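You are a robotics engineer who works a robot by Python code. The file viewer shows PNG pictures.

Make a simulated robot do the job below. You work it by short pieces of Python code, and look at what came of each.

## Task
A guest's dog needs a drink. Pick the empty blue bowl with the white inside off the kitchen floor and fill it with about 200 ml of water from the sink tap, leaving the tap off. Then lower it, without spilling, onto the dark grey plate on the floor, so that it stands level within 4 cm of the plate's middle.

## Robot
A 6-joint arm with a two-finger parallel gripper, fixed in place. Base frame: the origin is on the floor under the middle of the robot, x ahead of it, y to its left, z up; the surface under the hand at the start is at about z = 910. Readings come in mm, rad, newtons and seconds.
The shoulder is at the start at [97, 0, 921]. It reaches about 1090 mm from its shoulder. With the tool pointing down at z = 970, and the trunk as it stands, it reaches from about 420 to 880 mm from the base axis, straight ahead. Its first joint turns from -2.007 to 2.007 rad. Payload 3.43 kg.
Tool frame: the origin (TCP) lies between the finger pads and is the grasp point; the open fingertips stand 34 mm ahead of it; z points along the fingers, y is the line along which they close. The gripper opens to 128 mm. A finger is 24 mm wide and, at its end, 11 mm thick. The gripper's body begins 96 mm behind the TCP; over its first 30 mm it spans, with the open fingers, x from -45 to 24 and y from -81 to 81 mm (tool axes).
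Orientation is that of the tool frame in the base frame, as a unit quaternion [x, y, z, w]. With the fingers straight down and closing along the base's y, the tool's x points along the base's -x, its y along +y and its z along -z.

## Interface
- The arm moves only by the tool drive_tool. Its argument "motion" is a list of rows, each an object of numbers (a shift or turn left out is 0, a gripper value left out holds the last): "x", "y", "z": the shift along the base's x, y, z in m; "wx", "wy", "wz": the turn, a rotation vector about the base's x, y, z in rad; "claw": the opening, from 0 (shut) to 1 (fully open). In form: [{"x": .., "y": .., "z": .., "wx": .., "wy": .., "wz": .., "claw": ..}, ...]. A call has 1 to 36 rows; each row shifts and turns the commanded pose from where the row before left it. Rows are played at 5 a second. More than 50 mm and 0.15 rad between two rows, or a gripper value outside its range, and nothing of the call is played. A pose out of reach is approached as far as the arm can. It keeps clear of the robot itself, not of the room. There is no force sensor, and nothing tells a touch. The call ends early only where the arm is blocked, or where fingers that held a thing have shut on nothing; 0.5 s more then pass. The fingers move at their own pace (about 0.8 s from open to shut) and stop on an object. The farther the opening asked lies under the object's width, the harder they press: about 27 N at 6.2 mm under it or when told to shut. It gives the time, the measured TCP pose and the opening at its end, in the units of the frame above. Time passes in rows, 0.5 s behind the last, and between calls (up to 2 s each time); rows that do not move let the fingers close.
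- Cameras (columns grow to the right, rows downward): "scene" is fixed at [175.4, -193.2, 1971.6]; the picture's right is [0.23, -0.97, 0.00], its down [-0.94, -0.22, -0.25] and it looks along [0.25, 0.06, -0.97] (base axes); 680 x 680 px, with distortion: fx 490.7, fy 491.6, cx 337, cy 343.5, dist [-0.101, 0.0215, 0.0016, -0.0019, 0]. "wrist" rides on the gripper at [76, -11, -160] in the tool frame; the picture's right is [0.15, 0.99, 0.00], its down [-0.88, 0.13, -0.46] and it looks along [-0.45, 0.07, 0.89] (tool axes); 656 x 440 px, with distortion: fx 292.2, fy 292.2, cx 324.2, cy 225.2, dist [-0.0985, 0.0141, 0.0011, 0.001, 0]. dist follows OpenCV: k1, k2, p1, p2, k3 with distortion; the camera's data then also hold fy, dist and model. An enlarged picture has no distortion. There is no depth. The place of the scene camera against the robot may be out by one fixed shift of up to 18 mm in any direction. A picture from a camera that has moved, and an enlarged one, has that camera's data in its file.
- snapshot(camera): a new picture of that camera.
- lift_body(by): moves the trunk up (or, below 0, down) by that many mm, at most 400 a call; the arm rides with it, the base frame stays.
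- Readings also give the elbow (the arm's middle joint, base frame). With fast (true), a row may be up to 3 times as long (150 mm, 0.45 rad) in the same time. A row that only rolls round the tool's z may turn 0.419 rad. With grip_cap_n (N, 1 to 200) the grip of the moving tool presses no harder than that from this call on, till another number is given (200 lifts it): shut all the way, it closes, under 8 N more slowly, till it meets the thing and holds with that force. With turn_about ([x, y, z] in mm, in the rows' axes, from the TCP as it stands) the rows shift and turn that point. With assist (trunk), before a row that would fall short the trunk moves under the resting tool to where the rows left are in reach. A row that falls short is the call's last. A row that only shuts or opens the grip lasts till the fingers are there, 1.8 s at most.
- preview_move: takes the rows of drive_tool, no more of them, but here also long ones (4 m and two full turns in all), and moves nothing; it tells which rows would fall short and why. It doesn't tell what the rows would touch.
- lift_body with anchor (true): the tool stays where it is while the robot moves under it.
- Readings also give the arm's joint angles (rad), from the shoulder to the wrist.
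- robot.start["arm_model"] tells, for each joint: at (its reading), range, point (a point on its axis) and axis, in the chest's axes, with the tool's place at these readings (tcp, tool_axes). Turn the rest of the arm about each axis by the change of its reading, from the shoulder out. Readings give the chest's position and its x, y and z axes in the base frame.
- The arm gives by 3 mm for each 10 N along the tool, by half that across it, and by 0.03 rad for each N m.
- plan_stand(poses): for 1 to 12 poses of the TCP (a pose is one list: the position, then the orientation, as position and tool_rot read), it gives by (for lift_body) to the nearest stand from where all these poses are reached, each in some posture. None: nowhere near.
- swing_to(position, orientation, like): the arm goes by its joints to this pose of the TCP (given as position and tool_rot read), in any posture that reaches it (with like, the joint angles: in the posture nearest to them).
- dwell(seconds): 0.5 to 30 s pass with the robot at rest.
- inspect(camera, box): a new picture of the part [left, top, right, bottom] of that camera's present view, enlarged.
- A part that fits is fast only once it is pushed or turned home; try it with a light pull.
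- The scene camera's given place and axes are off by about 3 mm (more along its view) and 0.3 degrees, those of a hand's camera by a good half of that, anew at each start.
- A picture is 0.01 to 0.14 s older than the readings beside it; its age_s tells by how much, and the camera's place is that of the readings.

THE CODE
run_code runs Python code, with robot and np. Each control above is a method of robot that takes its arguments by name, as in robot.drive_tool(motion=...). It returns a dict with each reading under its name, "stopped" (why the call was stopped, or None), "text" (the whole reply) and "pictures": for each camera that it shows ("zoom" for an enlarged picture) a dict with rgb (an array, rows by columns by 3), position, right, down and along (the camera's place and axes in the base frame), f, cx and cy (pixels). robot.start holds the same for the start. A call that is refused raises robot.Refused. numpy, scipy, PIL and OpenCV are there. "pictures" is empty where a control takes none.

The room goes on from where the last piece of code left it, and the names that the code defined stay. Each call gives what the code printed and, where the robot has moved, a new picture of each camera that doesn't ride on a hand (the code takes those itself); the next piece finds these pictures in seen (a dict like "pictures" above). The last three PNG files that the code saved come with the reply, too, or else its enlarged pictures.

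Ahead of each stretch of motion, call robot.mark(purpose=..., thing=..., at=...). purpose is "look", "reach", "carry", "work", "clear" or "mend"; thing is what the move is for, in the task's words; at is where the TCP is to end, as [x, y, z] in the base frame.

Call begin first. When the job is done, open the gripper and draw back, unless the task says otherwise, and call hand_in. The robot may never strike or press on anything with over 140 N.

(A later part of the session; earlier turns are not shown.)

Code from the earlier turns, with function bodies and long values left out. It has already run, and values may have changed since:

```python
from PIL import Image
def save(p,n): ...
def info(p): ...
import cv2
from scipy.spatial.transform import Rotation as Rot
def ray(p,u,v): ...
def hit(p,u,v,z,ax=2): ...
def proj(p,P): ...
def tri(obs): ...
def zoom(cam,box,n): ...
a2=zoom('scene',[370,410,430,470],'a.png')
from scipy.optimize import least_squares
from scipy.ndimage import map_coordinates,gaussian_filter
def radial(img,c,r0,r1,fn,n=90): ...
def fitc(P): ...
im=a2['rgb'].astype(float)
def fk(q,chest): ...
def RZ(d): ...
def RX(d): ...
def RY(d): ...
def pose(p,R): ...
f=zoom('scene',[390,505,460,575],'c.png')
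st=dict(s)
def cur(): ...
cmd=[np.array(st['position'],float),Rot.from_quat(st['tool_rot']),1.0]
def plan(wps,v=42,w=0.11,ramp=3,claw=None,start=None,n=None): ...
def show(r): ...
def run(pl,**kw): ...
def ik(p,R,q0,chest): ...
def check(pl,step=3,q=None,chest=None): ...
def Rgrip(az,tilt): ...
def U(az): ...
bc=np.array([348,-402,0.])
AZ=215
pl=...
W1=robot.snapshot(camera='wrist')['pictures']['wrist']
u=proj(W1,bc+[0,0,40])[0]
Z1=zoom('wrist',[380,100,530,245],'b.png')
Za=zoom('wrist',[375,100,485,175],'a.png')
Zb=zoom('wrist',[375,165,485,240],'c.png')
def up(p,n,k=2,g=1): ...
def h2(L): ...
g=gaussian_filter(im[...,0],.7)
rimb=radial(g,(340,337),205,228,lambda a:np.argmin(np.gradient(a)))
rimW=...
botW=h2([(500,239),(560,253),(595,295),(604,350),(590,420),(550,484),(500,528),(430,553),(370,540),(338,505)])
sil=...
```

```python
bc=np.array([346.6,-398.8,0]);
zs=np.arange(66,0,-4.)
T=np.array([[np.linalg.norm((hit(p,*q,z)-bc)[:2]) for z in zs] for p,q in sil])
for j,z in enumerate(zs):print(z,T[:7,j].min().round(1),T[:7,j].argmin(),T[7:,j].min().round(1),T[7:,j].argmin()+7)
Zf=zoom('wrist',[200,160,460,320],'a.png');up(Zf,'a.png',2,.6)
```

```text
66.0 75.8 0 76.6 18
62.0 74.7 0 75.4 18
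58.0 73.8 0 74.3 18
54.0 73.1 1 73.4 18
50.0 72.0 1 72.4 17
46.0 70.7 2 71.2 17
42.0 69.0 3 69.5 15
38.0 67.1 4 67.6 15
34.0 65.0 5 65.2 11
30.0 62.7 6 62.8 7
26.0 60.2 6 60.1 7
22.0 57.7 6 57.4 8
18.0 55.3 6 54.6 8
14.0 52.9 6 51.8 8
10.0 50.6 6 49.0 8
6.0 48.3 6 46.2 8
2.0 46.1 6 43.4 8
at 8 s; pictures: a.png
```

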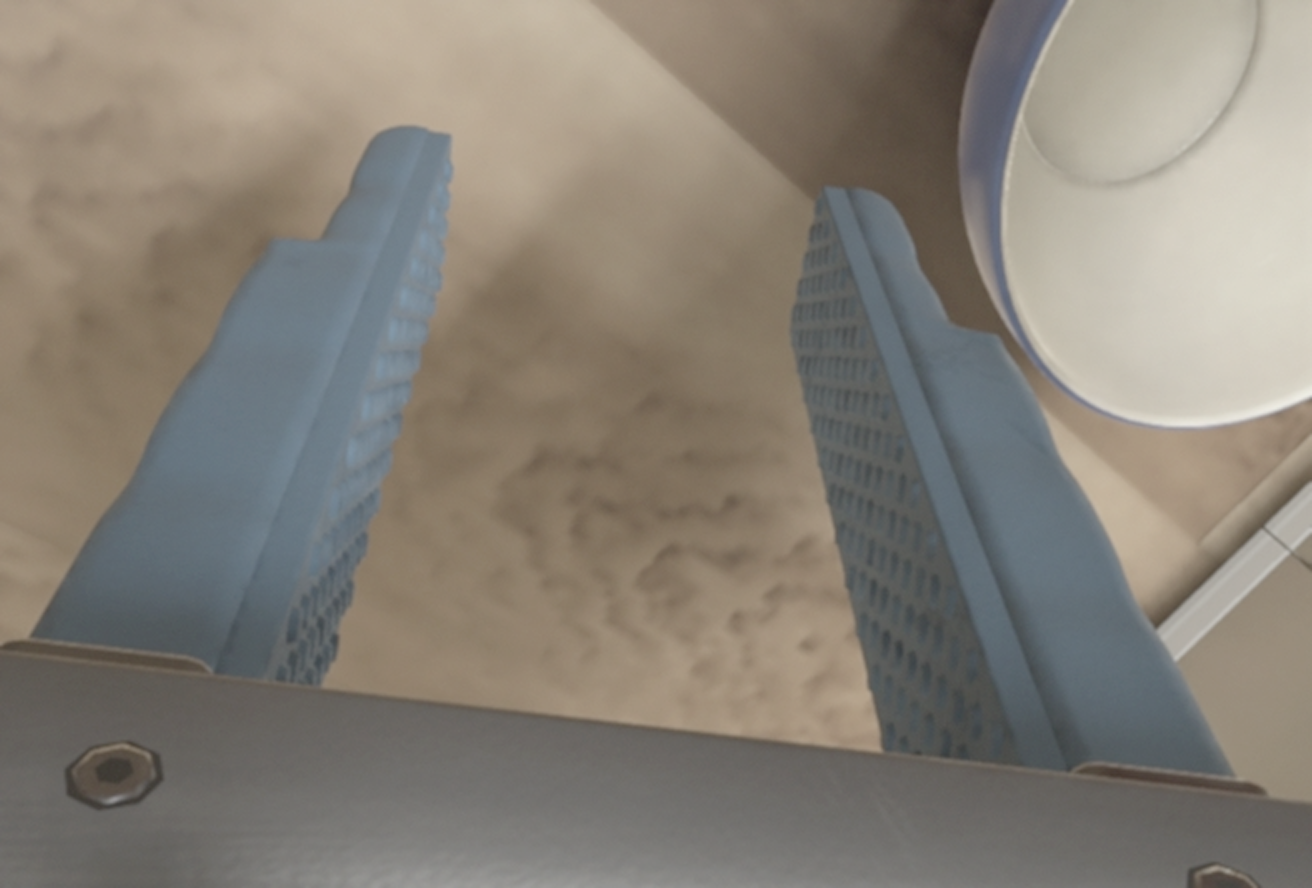

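```python
def sync():
    r=robot.snapshot(camera='wrist')
    if 'position' in r:st.update({k:v for k,v in r.items() if k!='pictures'})
    cmd[0],cmd[1]=cur();return r['pictures']['wrist']
sync();print(cmd[0])
Rg=Rgrip(AZ,18.5);ax=Rg.apply([0,0,1])
pg=bc+U(AZ)*73.5+[0,0,64.2]
pl=plan([(pg-ax*60-U(AZ)*4,Rg),(pg-ax*30,Rg),(pg,Rg)],v=26,ramp=3)
print(pl['P'].round())
robot.mark(purpose='reach',thing='blue bowl',at=pg.tolist())
run(pl)
W2=sync();save(W2,'a.png');print(cmd[0]-pg)
Z2=zoom('wrist',[250,70,570,320],'b.png')
def circ(c,r,z,n=120):
    t=np.linspace(0,2*np.pi,n);return np.c_[c[0]+r*np.cos(t),c[1]+r*np.sin(t),np.full(n,z)]
def over(p,curves,n,k=2,g=.7):
    im=(255*(p['rgb']/255.)**g).astype(np.uint8);im=cv2.resize(im,None,fx=k,fy=k,interpolation=cv2.INTER_CUBIC)
    for C in curves:
        for q in proj(p,C):cv2.circle(im,(int(round(q[0]*k+(k-1)/2)),int(round(q[1]*k+(k-1)/2))),1,(255,0,0),-1)
    Image.fromarray(im).save(n)
over(Z2,[circ(bc,73.3,66.7),circ(bc,34.6,6.7)],'b.png')
```

```text
[ 199.1 -507.   156.3]
[[ 199. -507.  156.]
 [ 202. -505.  156.]
 [ 211. -497.  156.]
 [ 227. -486.  153.]
 [ 245. -472.  148.]
 [ 262. -459.  138.]
 [ 274. -449.  121.]
 [ 278. -447.   98.]
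 [ 282. -444.   79.]
 [ 285. -442.   68.]
 [ 286. -441.   64.]]
{'t': 10.1, 'stopped': None, 'position': [283.5, -440.6, 64.8], 'tool_rot': [0.455, 0.876, 0.143, 0.074], 'gripper_width': 51.5, 'joint angles': [1.325, 2.023, 0.0, 0.876, 0.723, 0.468, -1.051], 'elbow': [182.9, -348.8, 700.0], 'chest position': [96.0, 0.0, 921.5]}
err [-2.892  0.358  0.6  ] [ 0.001 -0.     0.002]
[-2.892  0.358  0.6  ]
at 10 s; pictures: scene, a.png, b.png
```

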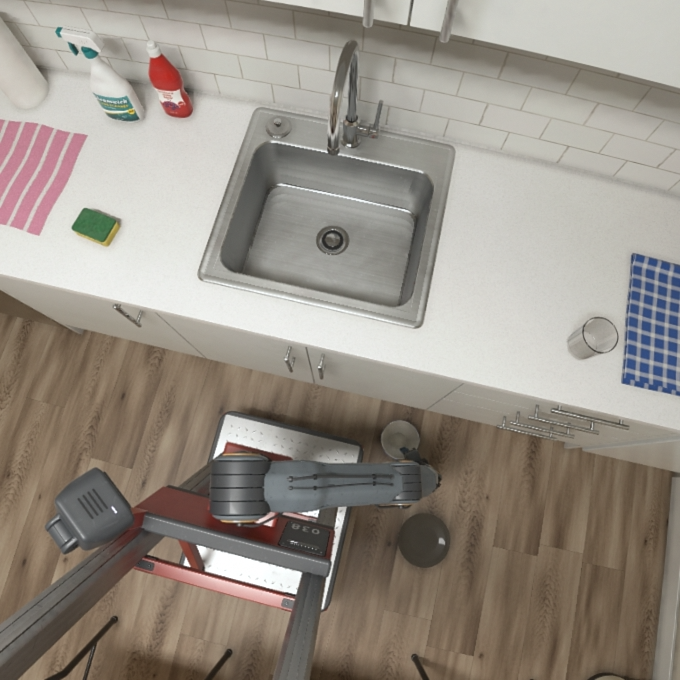

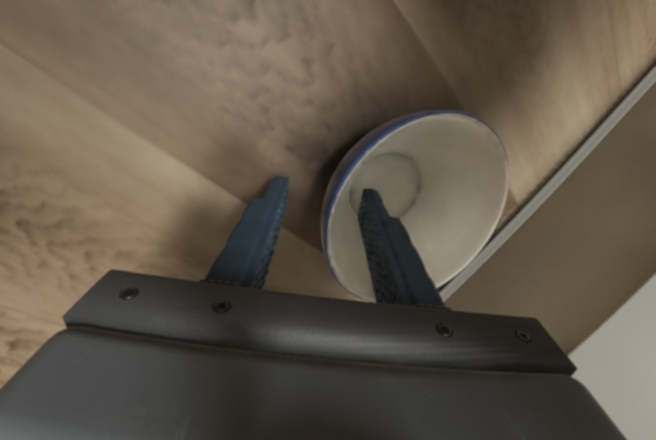

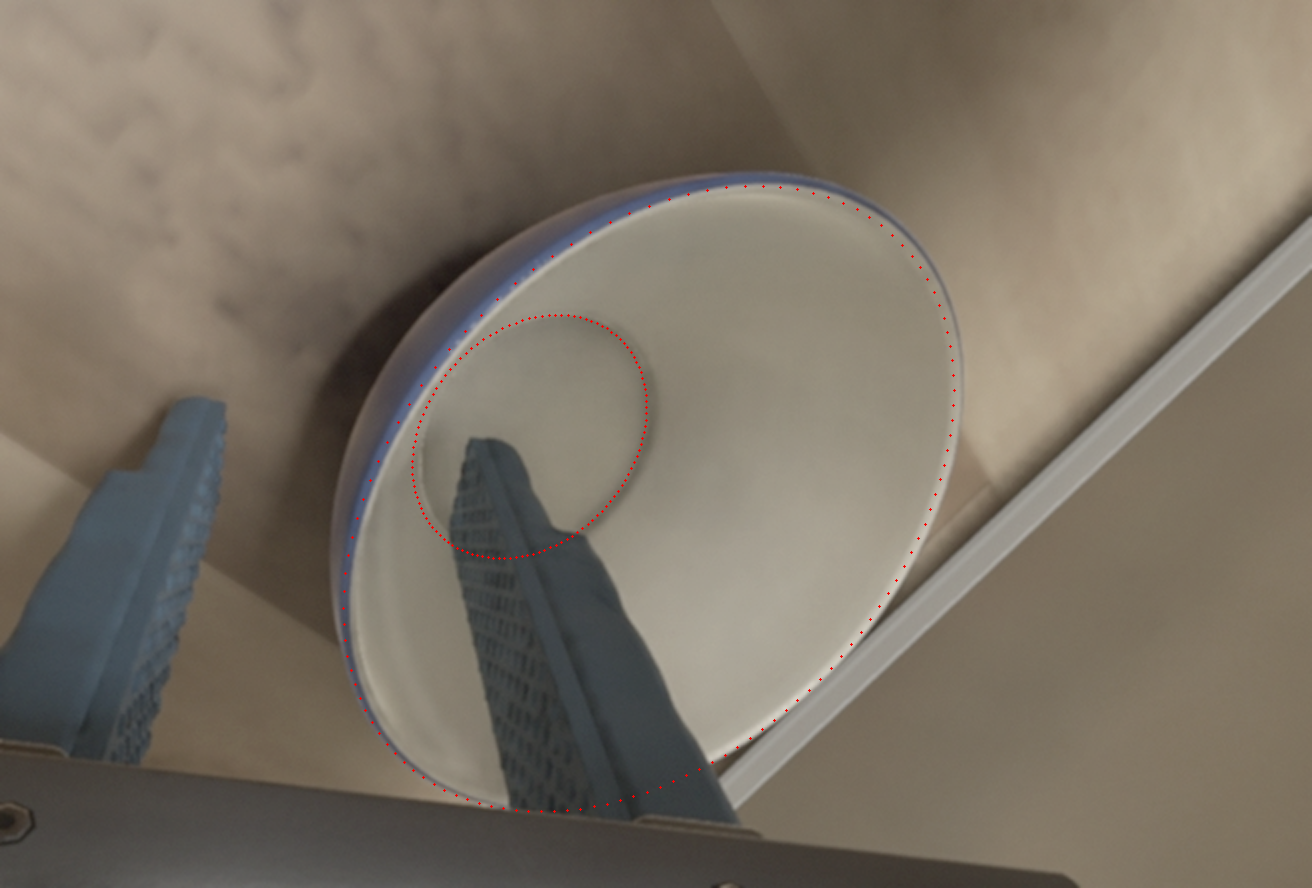

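```python
pl=plan([(cmd[0]-U(AZ)*3.8+[0,0,-.5],Rg)],n=2,ramp=1,claw=0.2)
pl['rows']+= [{'claw':0.0},{}];pl['claw']=0
robot.mark(purpose='reach',thing='blue bowl',at=pl['P'][-1].tolist())
run(pl)
Z3=zoom('wrist',[250,70,570,320],'a.png');G1=cur()
over(Z3,[circ(bc,73.3,66.7),circ(bc,34.6,6.7)],'a.png')
if 2<st['gripper_width']<14:
    pl=plan([(cmd[0]+[-25,-25,110],Rg)],v=25,ramp=3)
    robot.mark(purpose='carry',thing='blue bowl',at=pl['P'][-1].tolist())
    run(pl)
    Z4=zoom('wrist',[250,70,570,320],'b.png');d=cur()[0]-G1[0]
    over(Z4,[circ(bc,73.3,66.7)+d,circ(bc,34.6,6.7)+d],'b.png')
```

```text
{'t': 11.6, 'stopped': None, 'position': [287.7, -437.8, 63.6], 'tool_rot': [0.457, 0.873, 0.149, 0.08], 'gripper_width': 13.2, 'joint angles': [1.323, 2.028, 0.0, 0.869, 0.742, 0.476, -1.061], 'elbow': [186.7, -345.3, 698.0], 'chest position': [96.0, 0.0, 921.5]}
err [ 1.087  0.62  -0.7  ] [ 0.007 -0.016 -0.005]
{'t': 13.3, 'stopped': 'stopped in row 8: the held thing left the tool; the commanded pose is now the measured one', 'position': [262.2, -463.3, 171.5], 'tool_rot': [0.456, 0.876, 0.141, 0.077], 'gripper_width': 0.0, 'joint angles': [1.377, 1.721, 0.0, 1.26, 0.82, 0.412, -1.213], 'elbow': [176.4, -401.2, 819.0], 'chest position': [96.0, 0.0, 921.5]}
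t: 13.3
position: [262.2, -463.3, 171.5]
tool_rot: [0.456, 0.876, 0.141, 0.077]
gripper_width: 0.0
joint angles: [1.377, 1.721, 0.0, 1.26, 0.82, 0.412, -1.213]
elbow: [176.4, -401.2, 819.0]
joints allow a turn about the tool's z of: [4.189, -1.745]
trunk travel left (down, up): [-436.0, 354.0]
chest position: [96.0, 0.0, 921.5]
chest axes: [[1.0, 0.0, 0.0], [0.0, 1.0, 0.0001], [0.0, -0.0001, 1.0]]
stopped in row 8: the held thing left the tool; the commanded pose is now the measured one
err [ 0.587  0.12  -2.8  ] [-0.005 -0.003 -0.001]
at 13 s; pictures: scene, a.png, b.png
```

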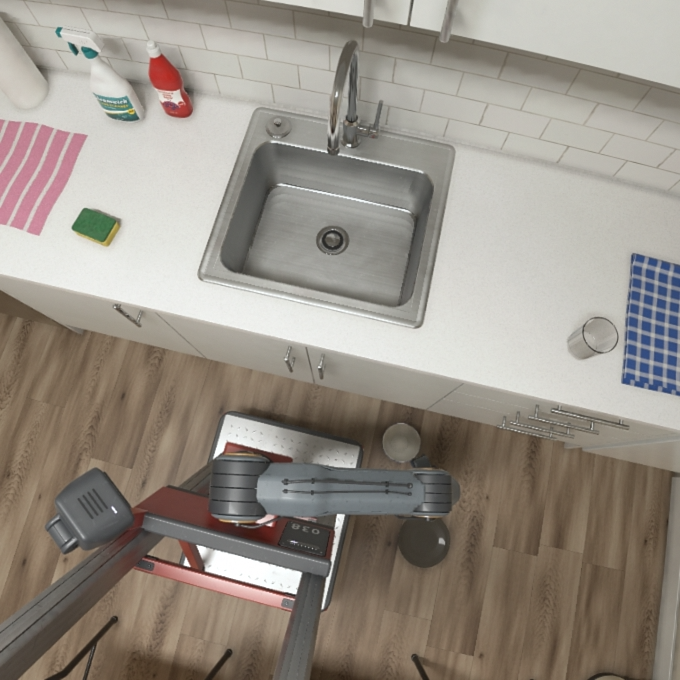

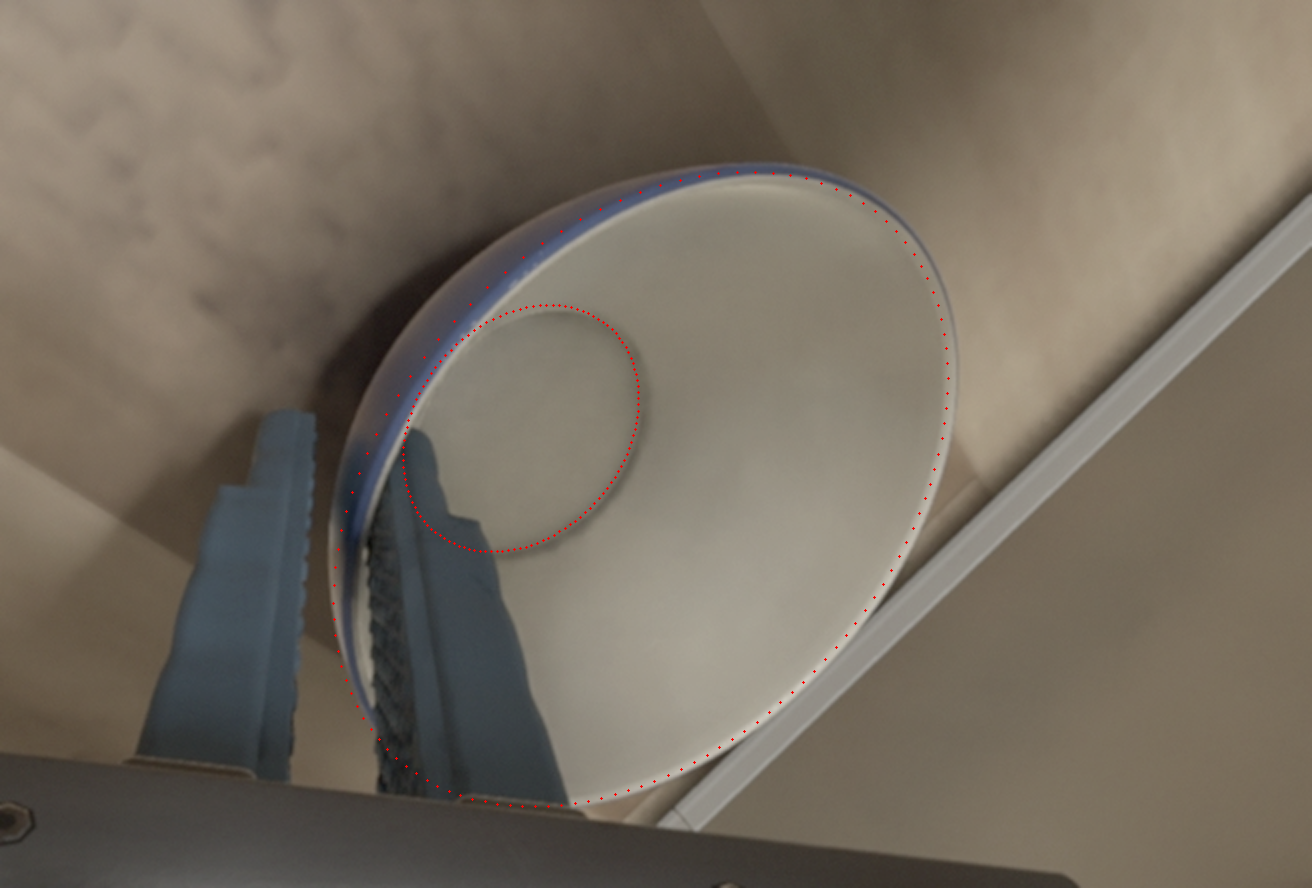

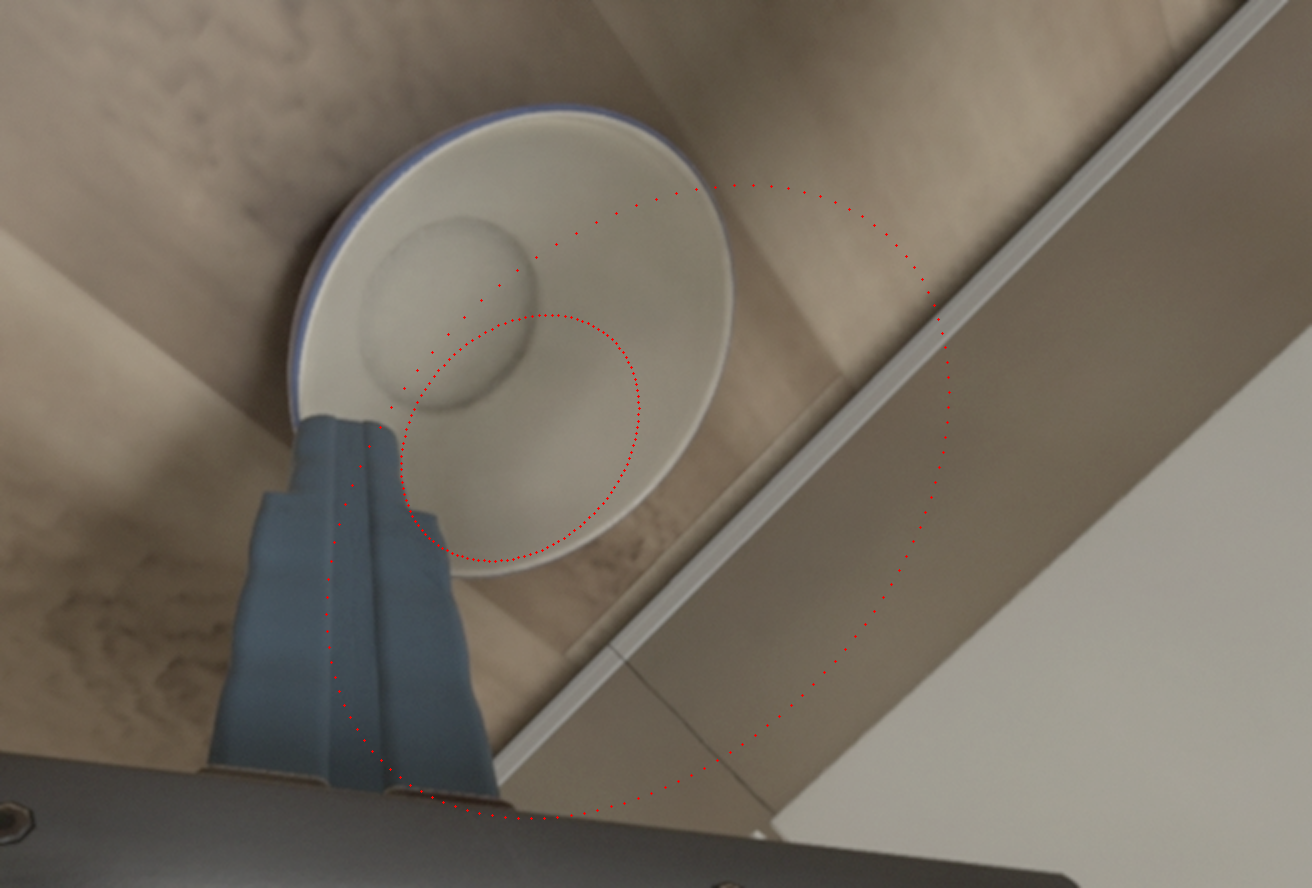

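```python
def edgefit(p,c0,rv0=(0,0),level=False,mask=None,win=(14,7,4),name=None,fixz=None):
    """fit the rim (blue/white edge, r 73.3) as a circle in space"""
    I=p['rgb'].astype(float);g=gaussian_filter(I[...,0],.8);bl=gaussian_filter((I[...,2]-I[...,0])/(I.sum(2)+30),.8)
    x=np.r_[c0,rv0].astype(float)
    for w in win:
        R=Rot.from_rotvec([x[3],x[4],0]);C=R.apply(circ([0,0],73.3,0,150))+x[:3];q=proj(p,C)
        t=np.gradient(q,axis=0);nn=np.c_[t[:,1],-t[:,0]];nn/=np.linalg.norm(nn,axis=1)[:,None]
        if ((q-q.mean(0))*nn).sum()<0:nn=-nn
        pts=[]
        for a,b in zip(q,nn):
            if not(w<a[0]<I.shape[1]-w and w<a[1]<I.shape[0]-w) or (mask and mask(*a)):continue
            r=np.arange(-w,w,.2);L=a+r[:,None]*b;v=np.gradient(map_coordinates(g,[L[:,1],L[:,0]],order=3,prefilter=False));pts.append(L[np.argmin(v)])
        D=np.array([ray(p,*a)[1] for a in pts]);o=np.array(p['position'])
        def res(y):
            n=Rot.from_rotvec([y[3],y[4],0]).apply([0,0,1]);X=o+D*(((y[:3]-o)@n)/(D@n))[:,None]
            return np.r_[np.linalg.norm(X-y[:3],axis=1)-73.3,y[3:]*(1e5 if level else 0),0 if fixz is None else (y[2]-fixz)*1e3]
        r=least_squares(res,x,loss='soft_l1',f_scale=.15,x_scale=[1,1,1,.01,.01]);x=r.x
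    R=Rot.from_rotvec([x[3],x[4],0])
    if name:over(p,[R.apply(circ([0,0],73.3,0))+x[:3],R.apply(circ([0,0],34.6,-60))+x[:3]],name)
    return x,np.median(abs(r.fun))
def manfit(p,rim,bot,c0):
    D=np.array([ray(p,*a)[1] for a in h2(rim)]);E=np.array([ray(p,*a)[1] for a in h2(bot)]);o=np.array(p['position'])
    def res(y):
        n=Rot.from_rotvec([y[3],y[4],0]).apply([0,0,1]);out=[]
        for d,c,r in((D,y[:3],73.3),(E,y[:3]-60*n,34.6)):
            X=o+d*(((c-o)@n)/(d@n))[:,None];out+=list(np.linalg.norm(X-c,axis=1)-r)
        return out
    r=least_squares(res,np.r_[c0,0,0]);return r.x,np.std(r.fun)
c0=bc+[0,0,66.7]
print('before',edgefit(Z2,c0,mask=lambda u,v:240<u<365 and v>340))
print('grip',edgefit(Z3,c0+[2,1,0],mask=lambda u,v:180<u<295 and v>340,name='a.png'))
Z5=zoom('wrist',[250,70,570,320],'b.png')
print('now',edgefit(Z5,c0+[-10,-8,0],mask=lambda u,v:u<235 and v>200,name='b.png'))
for p in(Z2,Z3,Z4,Z5):print(info(p))
# floor features between Z2 and Z3
g2=cv2.cvtColor(Z2['rgb'],cv2.COLOR_RGB2GRAY);g3=cv2.cvtColor(Z3['rgb'],cv2.COLOR_RGB2GRAY)
P=np.array([[130,60],[160,115],[200,30],[495,243],[600,120],[450,330],[70,30]],np.float32)
Q,ok,_=cv2.calcOpticalFlowPyrLK(g2,g3,P[:,None],None,winSize=(31,31))
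for p_,q_ in zip(P,Q[:,0]):print(p_,q_-p_,proj(Z3,hit(Z2,*p_,0))[0]-p_)
Image.fromarray(cv2.resize((255*(Z3['rgb'][180:410,90:320]/255)**.6).astype(np.uint8),None,fx=4,fy=4,interpolation=cv2.INTER_CUBIC)).save('c.png')
```

```text
before (array([ 347.199, -397.649,   66.918,    0.008,   -0.   ]), np.float64(0.08606401536574992))
grip (array([ 349.206, -397.018,   67.425,   -0.012,    0.012]), np.float64(0.10004028745943572))
now (array([ 337.559, -405.136,   68.301,    0.014,   -0.002]), np.float64(0.011359872349501643))
{'position': array([ 189.7, -411.6,  211.6]), 'right': array([0.683, 0.659, 0.315]), 'down': array([ 0.488, -0.733,  0.475]), 'along': array([ 0.544, -0.17 , -0.822]), 'f': 471.3, 'cx': 170.5, 'cy': 278.2, 'age_s': 0.137}
{'position': array([ 191.7, -411.6,  210. ]), 'right': array([0.683, 0.655, 0.324]), 'down': array([ 0.48 , -0.737,  0.476]), 'along': array([ 0.55 , -0.17 , -0.817]), 'f': 471.3, 'cx': 170.5, 'cy': 278.2, 'age_s': 0.134}
{'position': array([ 167.3, -433.9,  317.3]), 'right': array([0.684, 0.659, 0.314]), 'down': array([ 0.485, -0.732,  0.478]), 'along': array([ 0.545, -0.175, -0.82 ]), 'f': 471.3, 'cx': 170.5, 'cy': 278.2, 'age_s': 0.114}
{'position': array([ 167.3, -433.9,  317.3]), 'right': array([0.684, 0.659, 0.314]), 'down': array([ 0.485, -0.732,  0.478]), 'along': array([ 0.545, -0.175, -0.82 ]), 'f': 471.3, 'cx': 170.5, 'cy': 278.2, 'age_s': 0.114}
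[130.  60.] [-50.799 -18.063] [-7.342 -5.961]
[160. 115.] [-14.835  -7.375] [-6.281 -5.002]
[200.  30.] [-18.135 -26.949] [-6.477 -6.752]
[495. 243.] [-5.365 -4.245] [-3.291 -5.326]
[600. 120.] [ 73.126 -81.334] [-3.729 -6.667]
[450. 330.] [  7.936 -16.071] [-2.955 -4.702]
[70. 30.] [-115.185  -76.141] [-8.846 -6.481]
at 13 s; pictures: a.png, b.png, c.png
```

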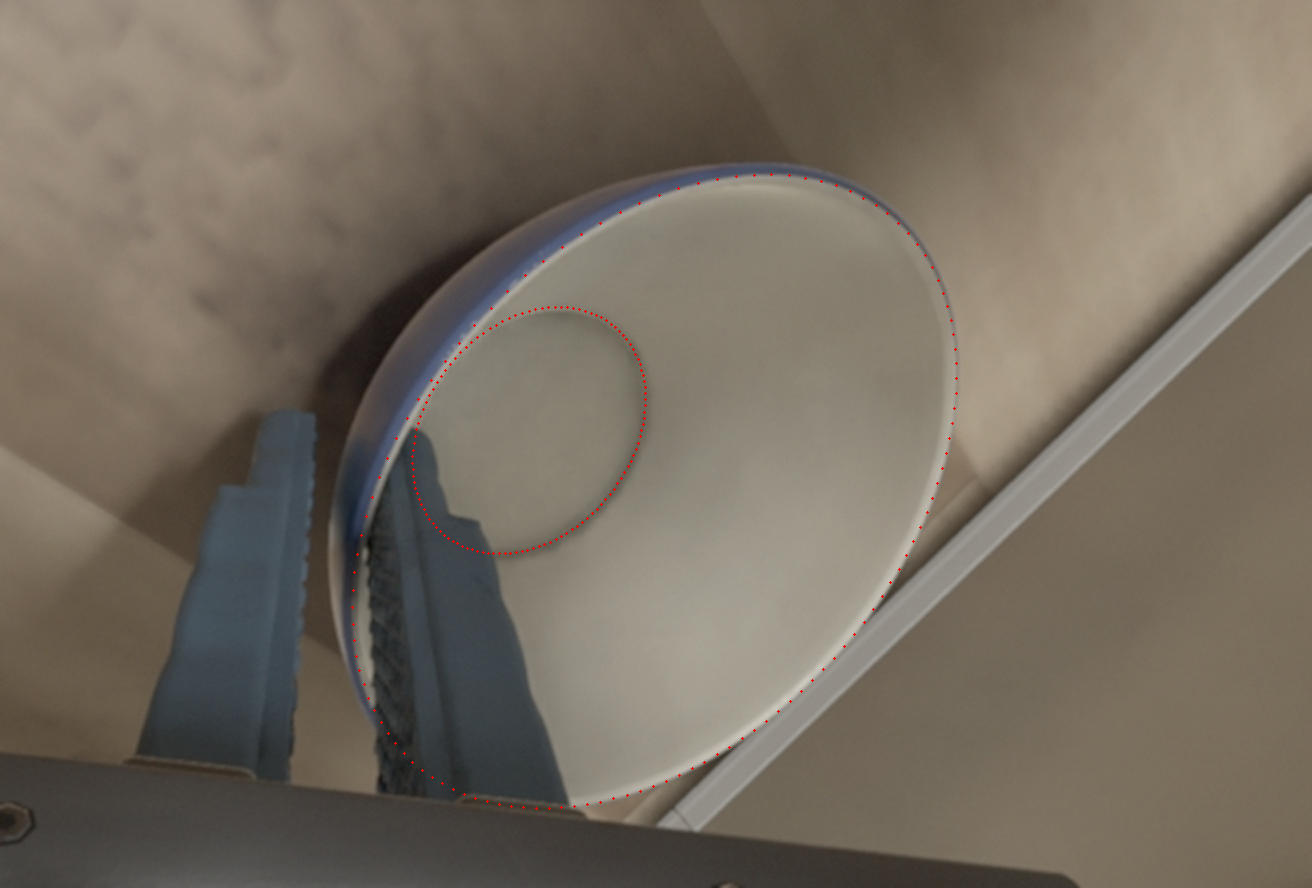

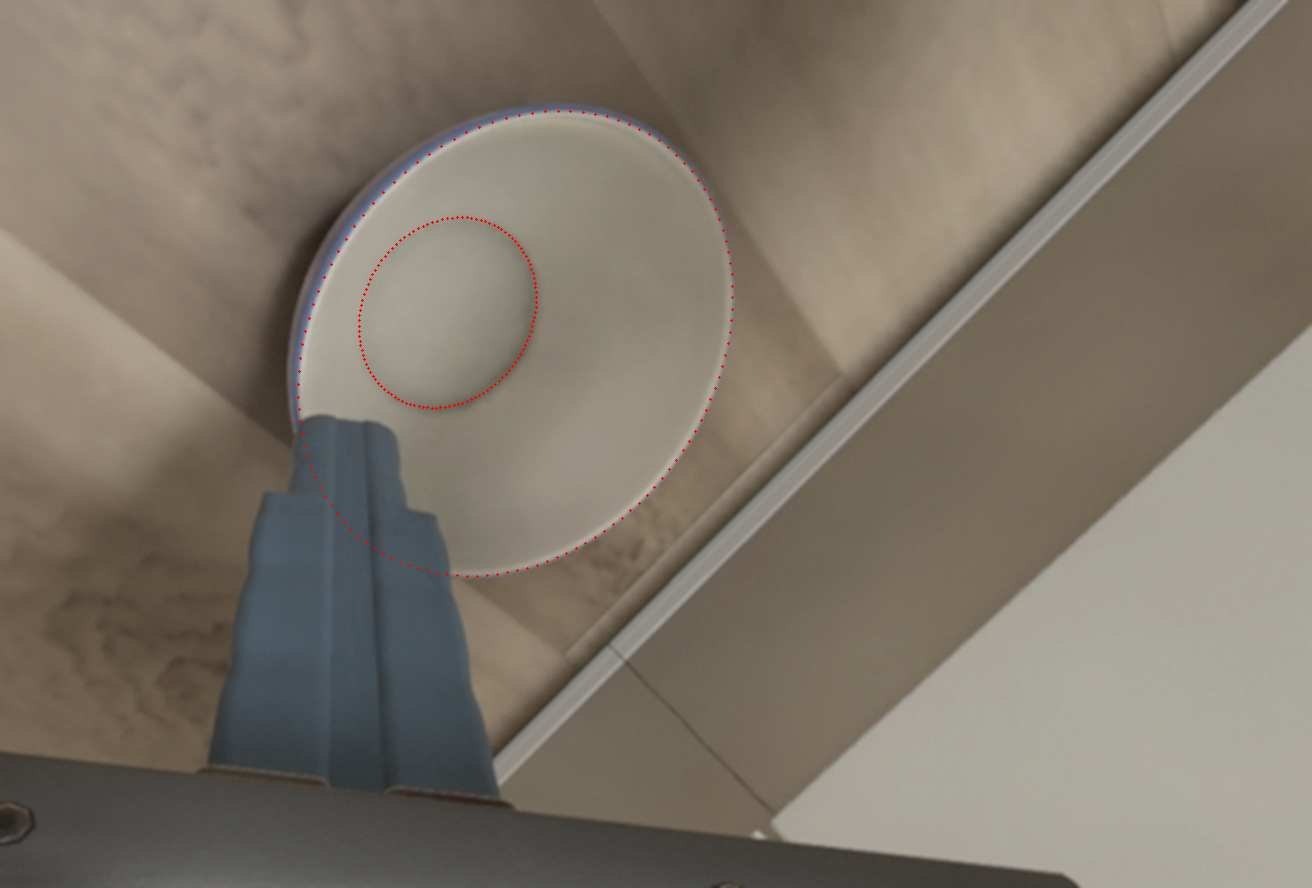

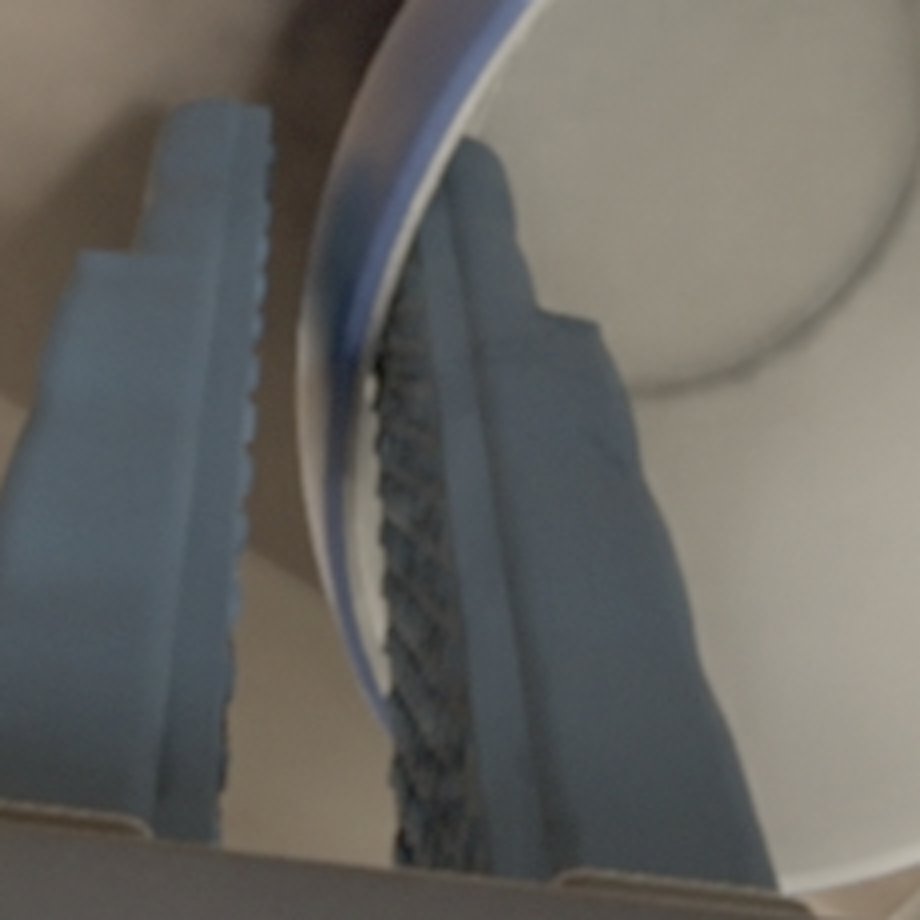

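```python
x,e=edgefit(Z5,[337.5,-405,66.7],level=True,fixz=66.7,mask=lambda u,v:u<235 and v>200);print(x,e)
bc=np.array([x[0],x[1],0]);sync()
Rg=Rgrip(AZ,17.5);ax=Rg.apply([0,0,1])
pg=bc+U(AZ)*73.8+[0,0,64]
pl=plan([(pg-ax*45,Rg),(pg,Rg)],n=10,ramp=3);pl['rows'][0]['claw']=0.35;pl['claw']=.35
robot.mark(purpose='mend',thing='blue bowl',at=pg.tolist())
run(pl)
Z6=zoom('wrist',[250,70,570,320],'a.png')
m_open=lambda u,v:225<u<365 and v>330
print(edgefit(Z6,bc+[0,0,66.7],mask=m_open,win=(10,5,3,2),name='a.png'))
```

```text
[ 339.072 -404.053   66.7      0.      -0.   ] 0.1968073201379923
{'t': 15.8, 'stopped': None, 'position': [277.7, -445.6, 63.3], 'tool_rot': [0.455, 0.877, 0.136, 0.069], 'gripper_width': 44.9, 'joint angles': [1.328, 2.025, 0.0, 0.864, 0.681, 0.461, -1.012], 'elbow': [183.4, -351.5, 701.5], 'chest position': [96.0, 0.0, 921.5]}
err [-0.918  0.783 -0.7  ] [0.003 0.001 0.003]
(array([ 337.466, -405.259,   67.682,    0.011,   -0.   ]), np.float64(0.05612818169961997))
at 16 s; pictures: scene, a.png
```

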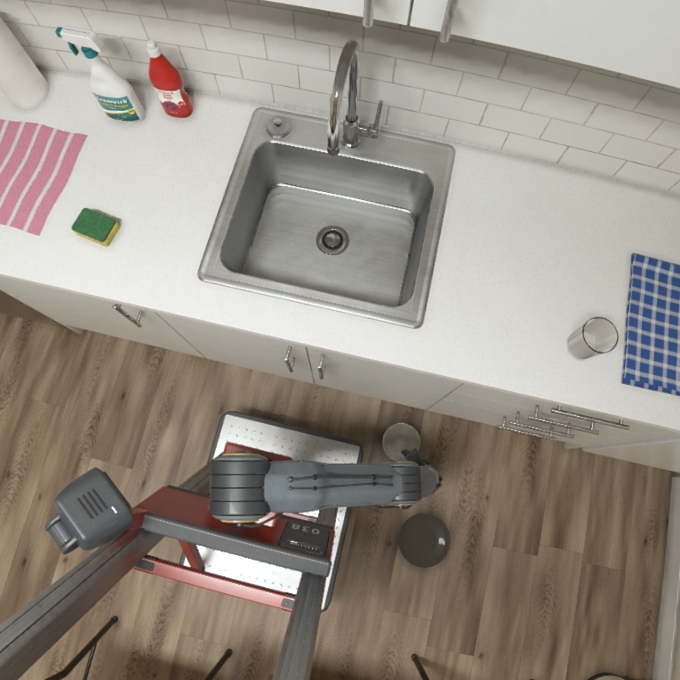

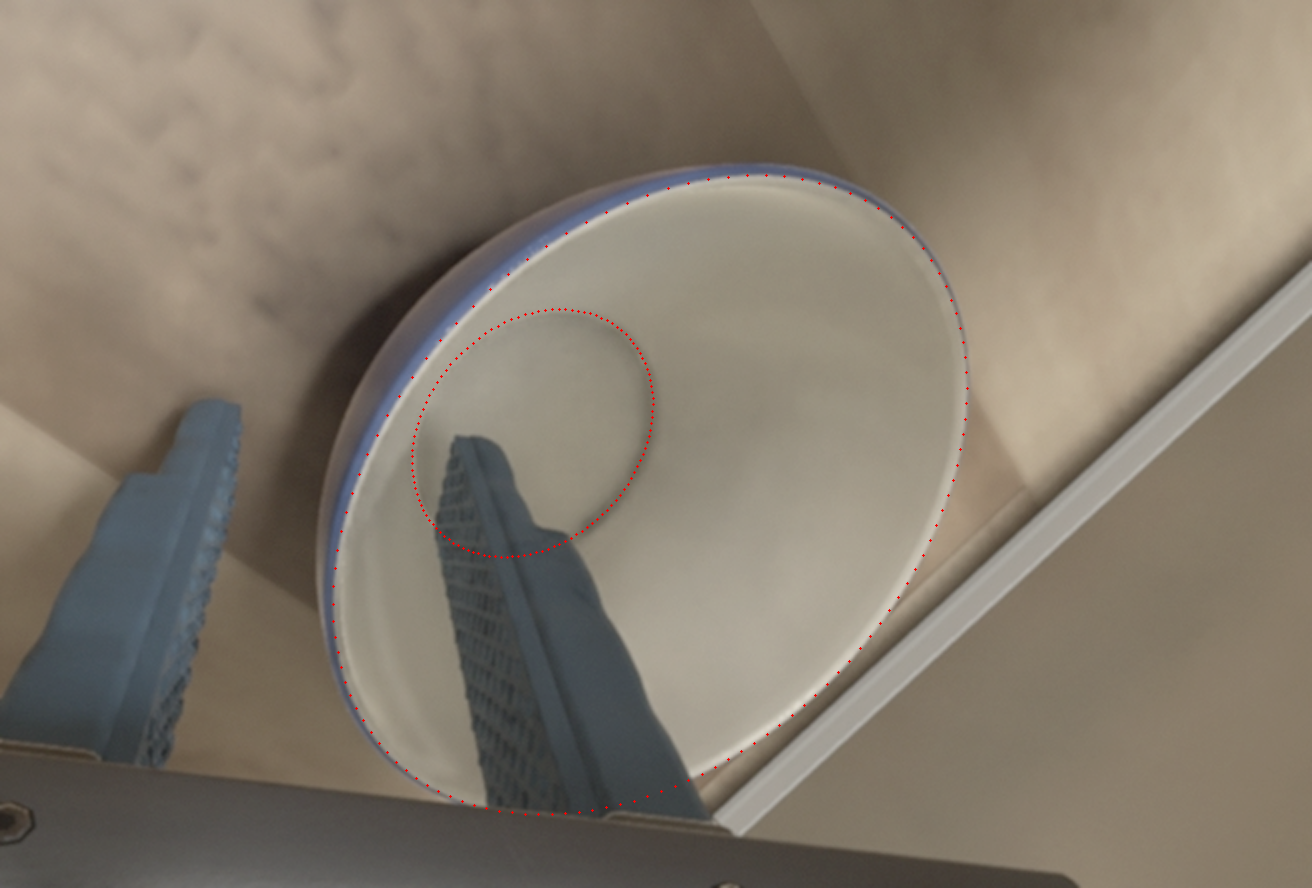

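```python
d=U(AZ)*1.8
pl=dict(rows=[{'x':d[0]/1e3,'y':d[1]/1e3},{'claw':0.0},{},{}],P=[cmd[0]+d],R=[cmd[1]],claw=0)
robot.mark(purpose='mend',thing='blue bowl',at=pl['P'][-1].tolist())
run(pl)
m_shut=lambda u,v:175<u<295 and v>325
r=robot.inspect(camera='wrist',box=[250,70,570,320]);print(r['text']);Z7=r['pictures']['zoom']
print(edgefit(Z7,[337.5,-405.3,67.7],mask=m_shut,win=(8,4,3,2),name='a.png'))
Z8=zoom('wrist',[270,170,380,270],'b.png');up(Z8,'b.png',2,.6)
```

```text
{'t': 17.1, 'stopped': None, 'position': [277.5, -446.6, 63.8], 'tool_rot': [0.457, 0.875, 0.14, 0.074], 'gripper_width': 13.1, 'joint angles': [1.337, 2.028, 0.0, 0.859, 0.689, 0.471, -1.025], 'elbow': [180.9, -348.3, 698.3], 'chest position': [96.0, 0.0, 921.5]}
err [ 0.356  0.816 -0.2  ] [ 0.006 -0.011 -0.003]
1.61 times; it has an f, cx and cy of its own
(array([ 339.177, -404.665,   66.124,    0.003,    0.001]), np.float64(0.08408425484086024))
at 17 s; pictures: scene, a.png, b.png
```

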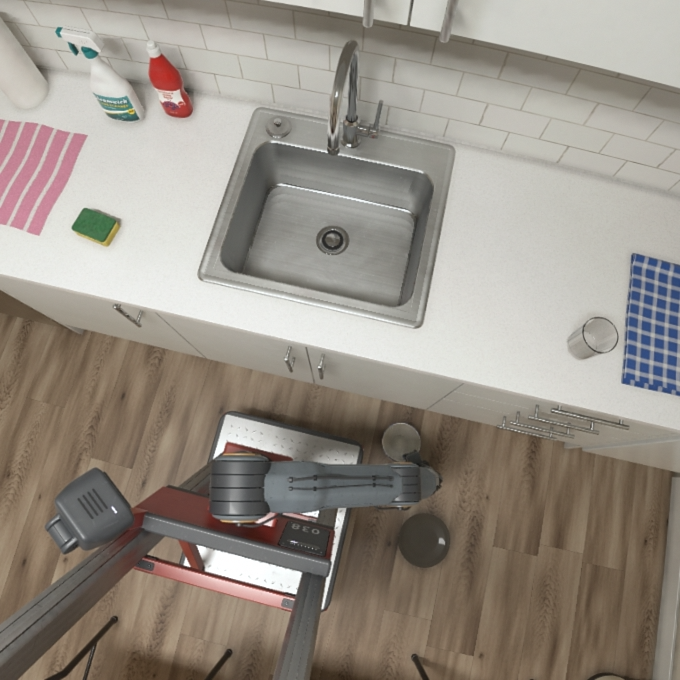

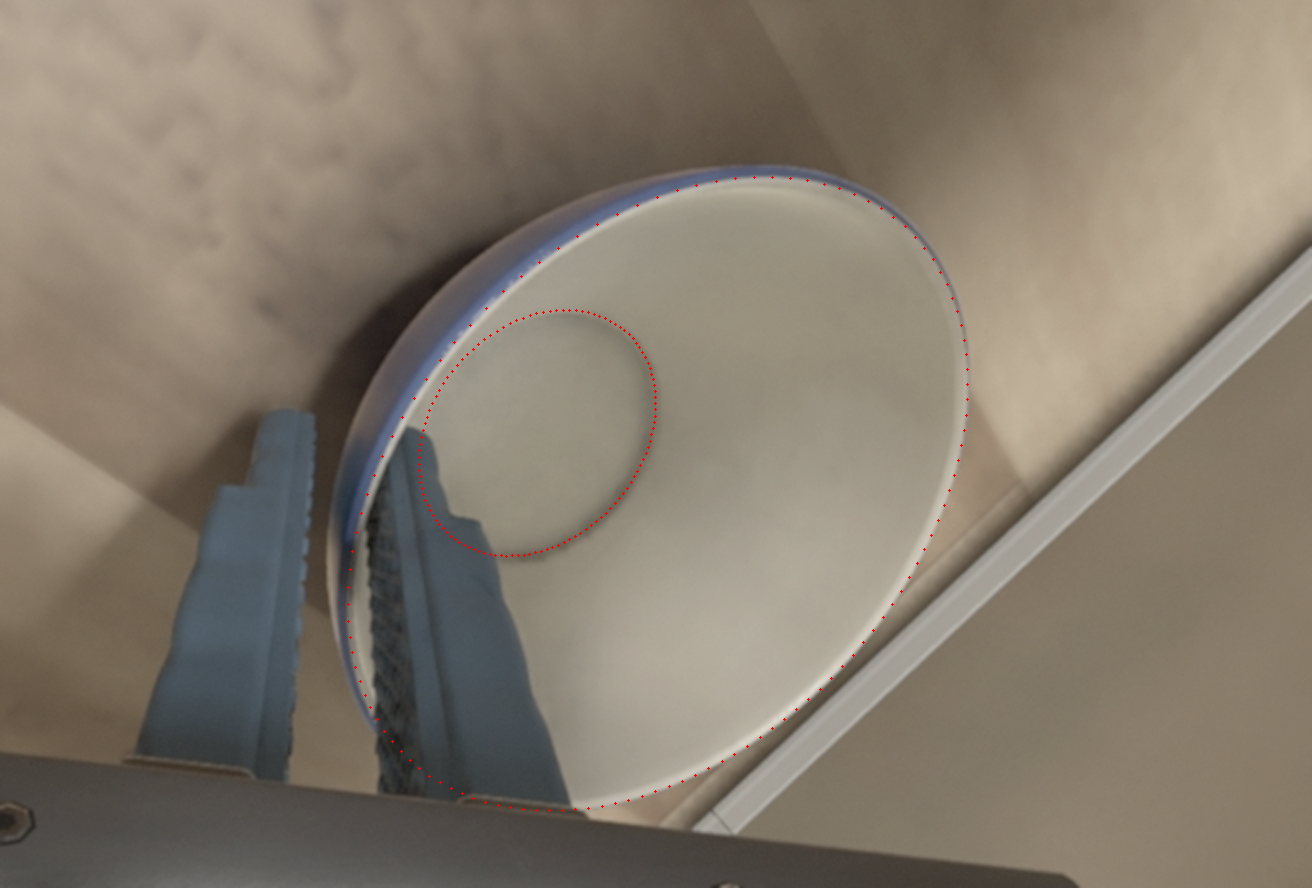

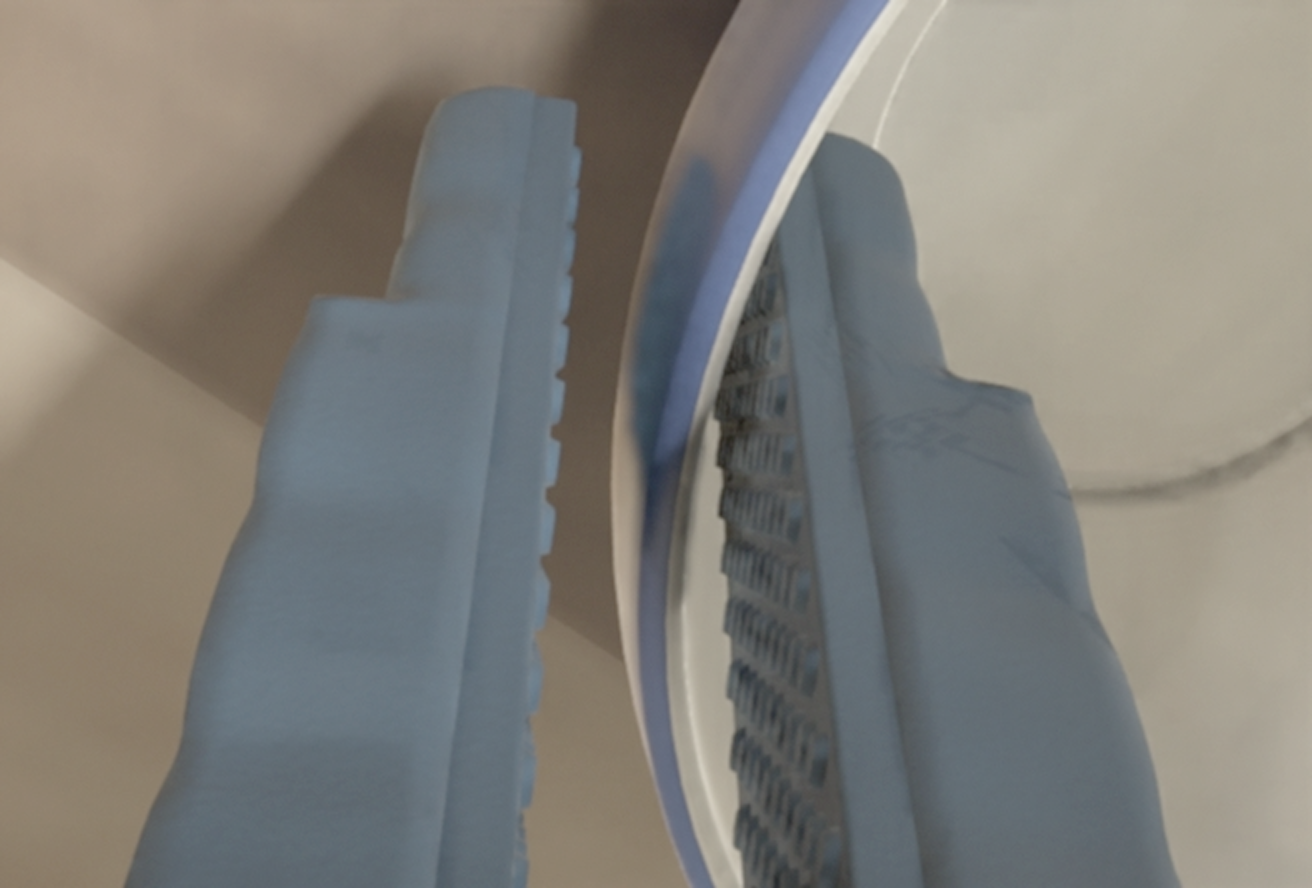

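```python
for i in range(2):
    r=robot.dwell(seconds=0.5);st.update(r);show(r)
print(r['text'])
Z7=zoom('wrist',[250,70,570,320],'a.png')
print(edgefit(Z7,[337.5,-405.3,67.7],mask=m_shut,win=(8,4,3,2),name='a.png'))
Z8=zoom('wrist',[270,170,380,270],'b.png');up(Z8,'b.png',2,.6)
Z9=zoom('scene',[375,415,445,485],'c.png')
```

```text
{'t': 17.6, 'stopped': None, 'position': [277.4, -446.5, 63.8], 'tool_rot': [0.458, 0.875, 0.139, 0.074], 'gripper_width': 13.1, 'joint angles': [1.337, 2.028, 0.0, 0.859, 0.691, 0.471, -1.026], 'elbow': [178.9, -350.0, 700.0], 'chest position': [96.0, 0.0, 921.5]}
{'t': 18.1, 'stopped': None, 'position': [277.4, -446.5, 63.8], 'tool_rot': [0.458, 0.875, 0.139, 0.074], 'gripper_width': 13.1, 'joint angles': [1.337, 2.028, 0.0, 0.859, 0.691, 0.471, -1.026], 'elbow': [178.9, -350.0, 700.0], 'chest position': [96.0, 0.0, 921.5]}
t: 18.1
position: [277.4, -446.5, 63.8]
tool_rot: [0.458, 0.875, 0.139, 0.074]
gripper_width: 13.1
joint angles: [1.337, 2.028, 0.0, 0.859, 0.691, 0.471, -1.026]
elbow: [178.9, -350.0, 700.0]
trunk travel left (down, up): [-436.0, 354.0]
chest position: [96.0, 0.0, 921.5]
chest axes: [[1.0, 0.0, 0.0], [0.0, 1.0, 0.0001], [0.0, -0.0001, 1.0]]
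(array([ 339.082, -404.655,   66.145,    0.002,    0.001]), np.float64(0.08545958979223656))
at 18 s; pictures: scene, a.png, b.png, c.png
```

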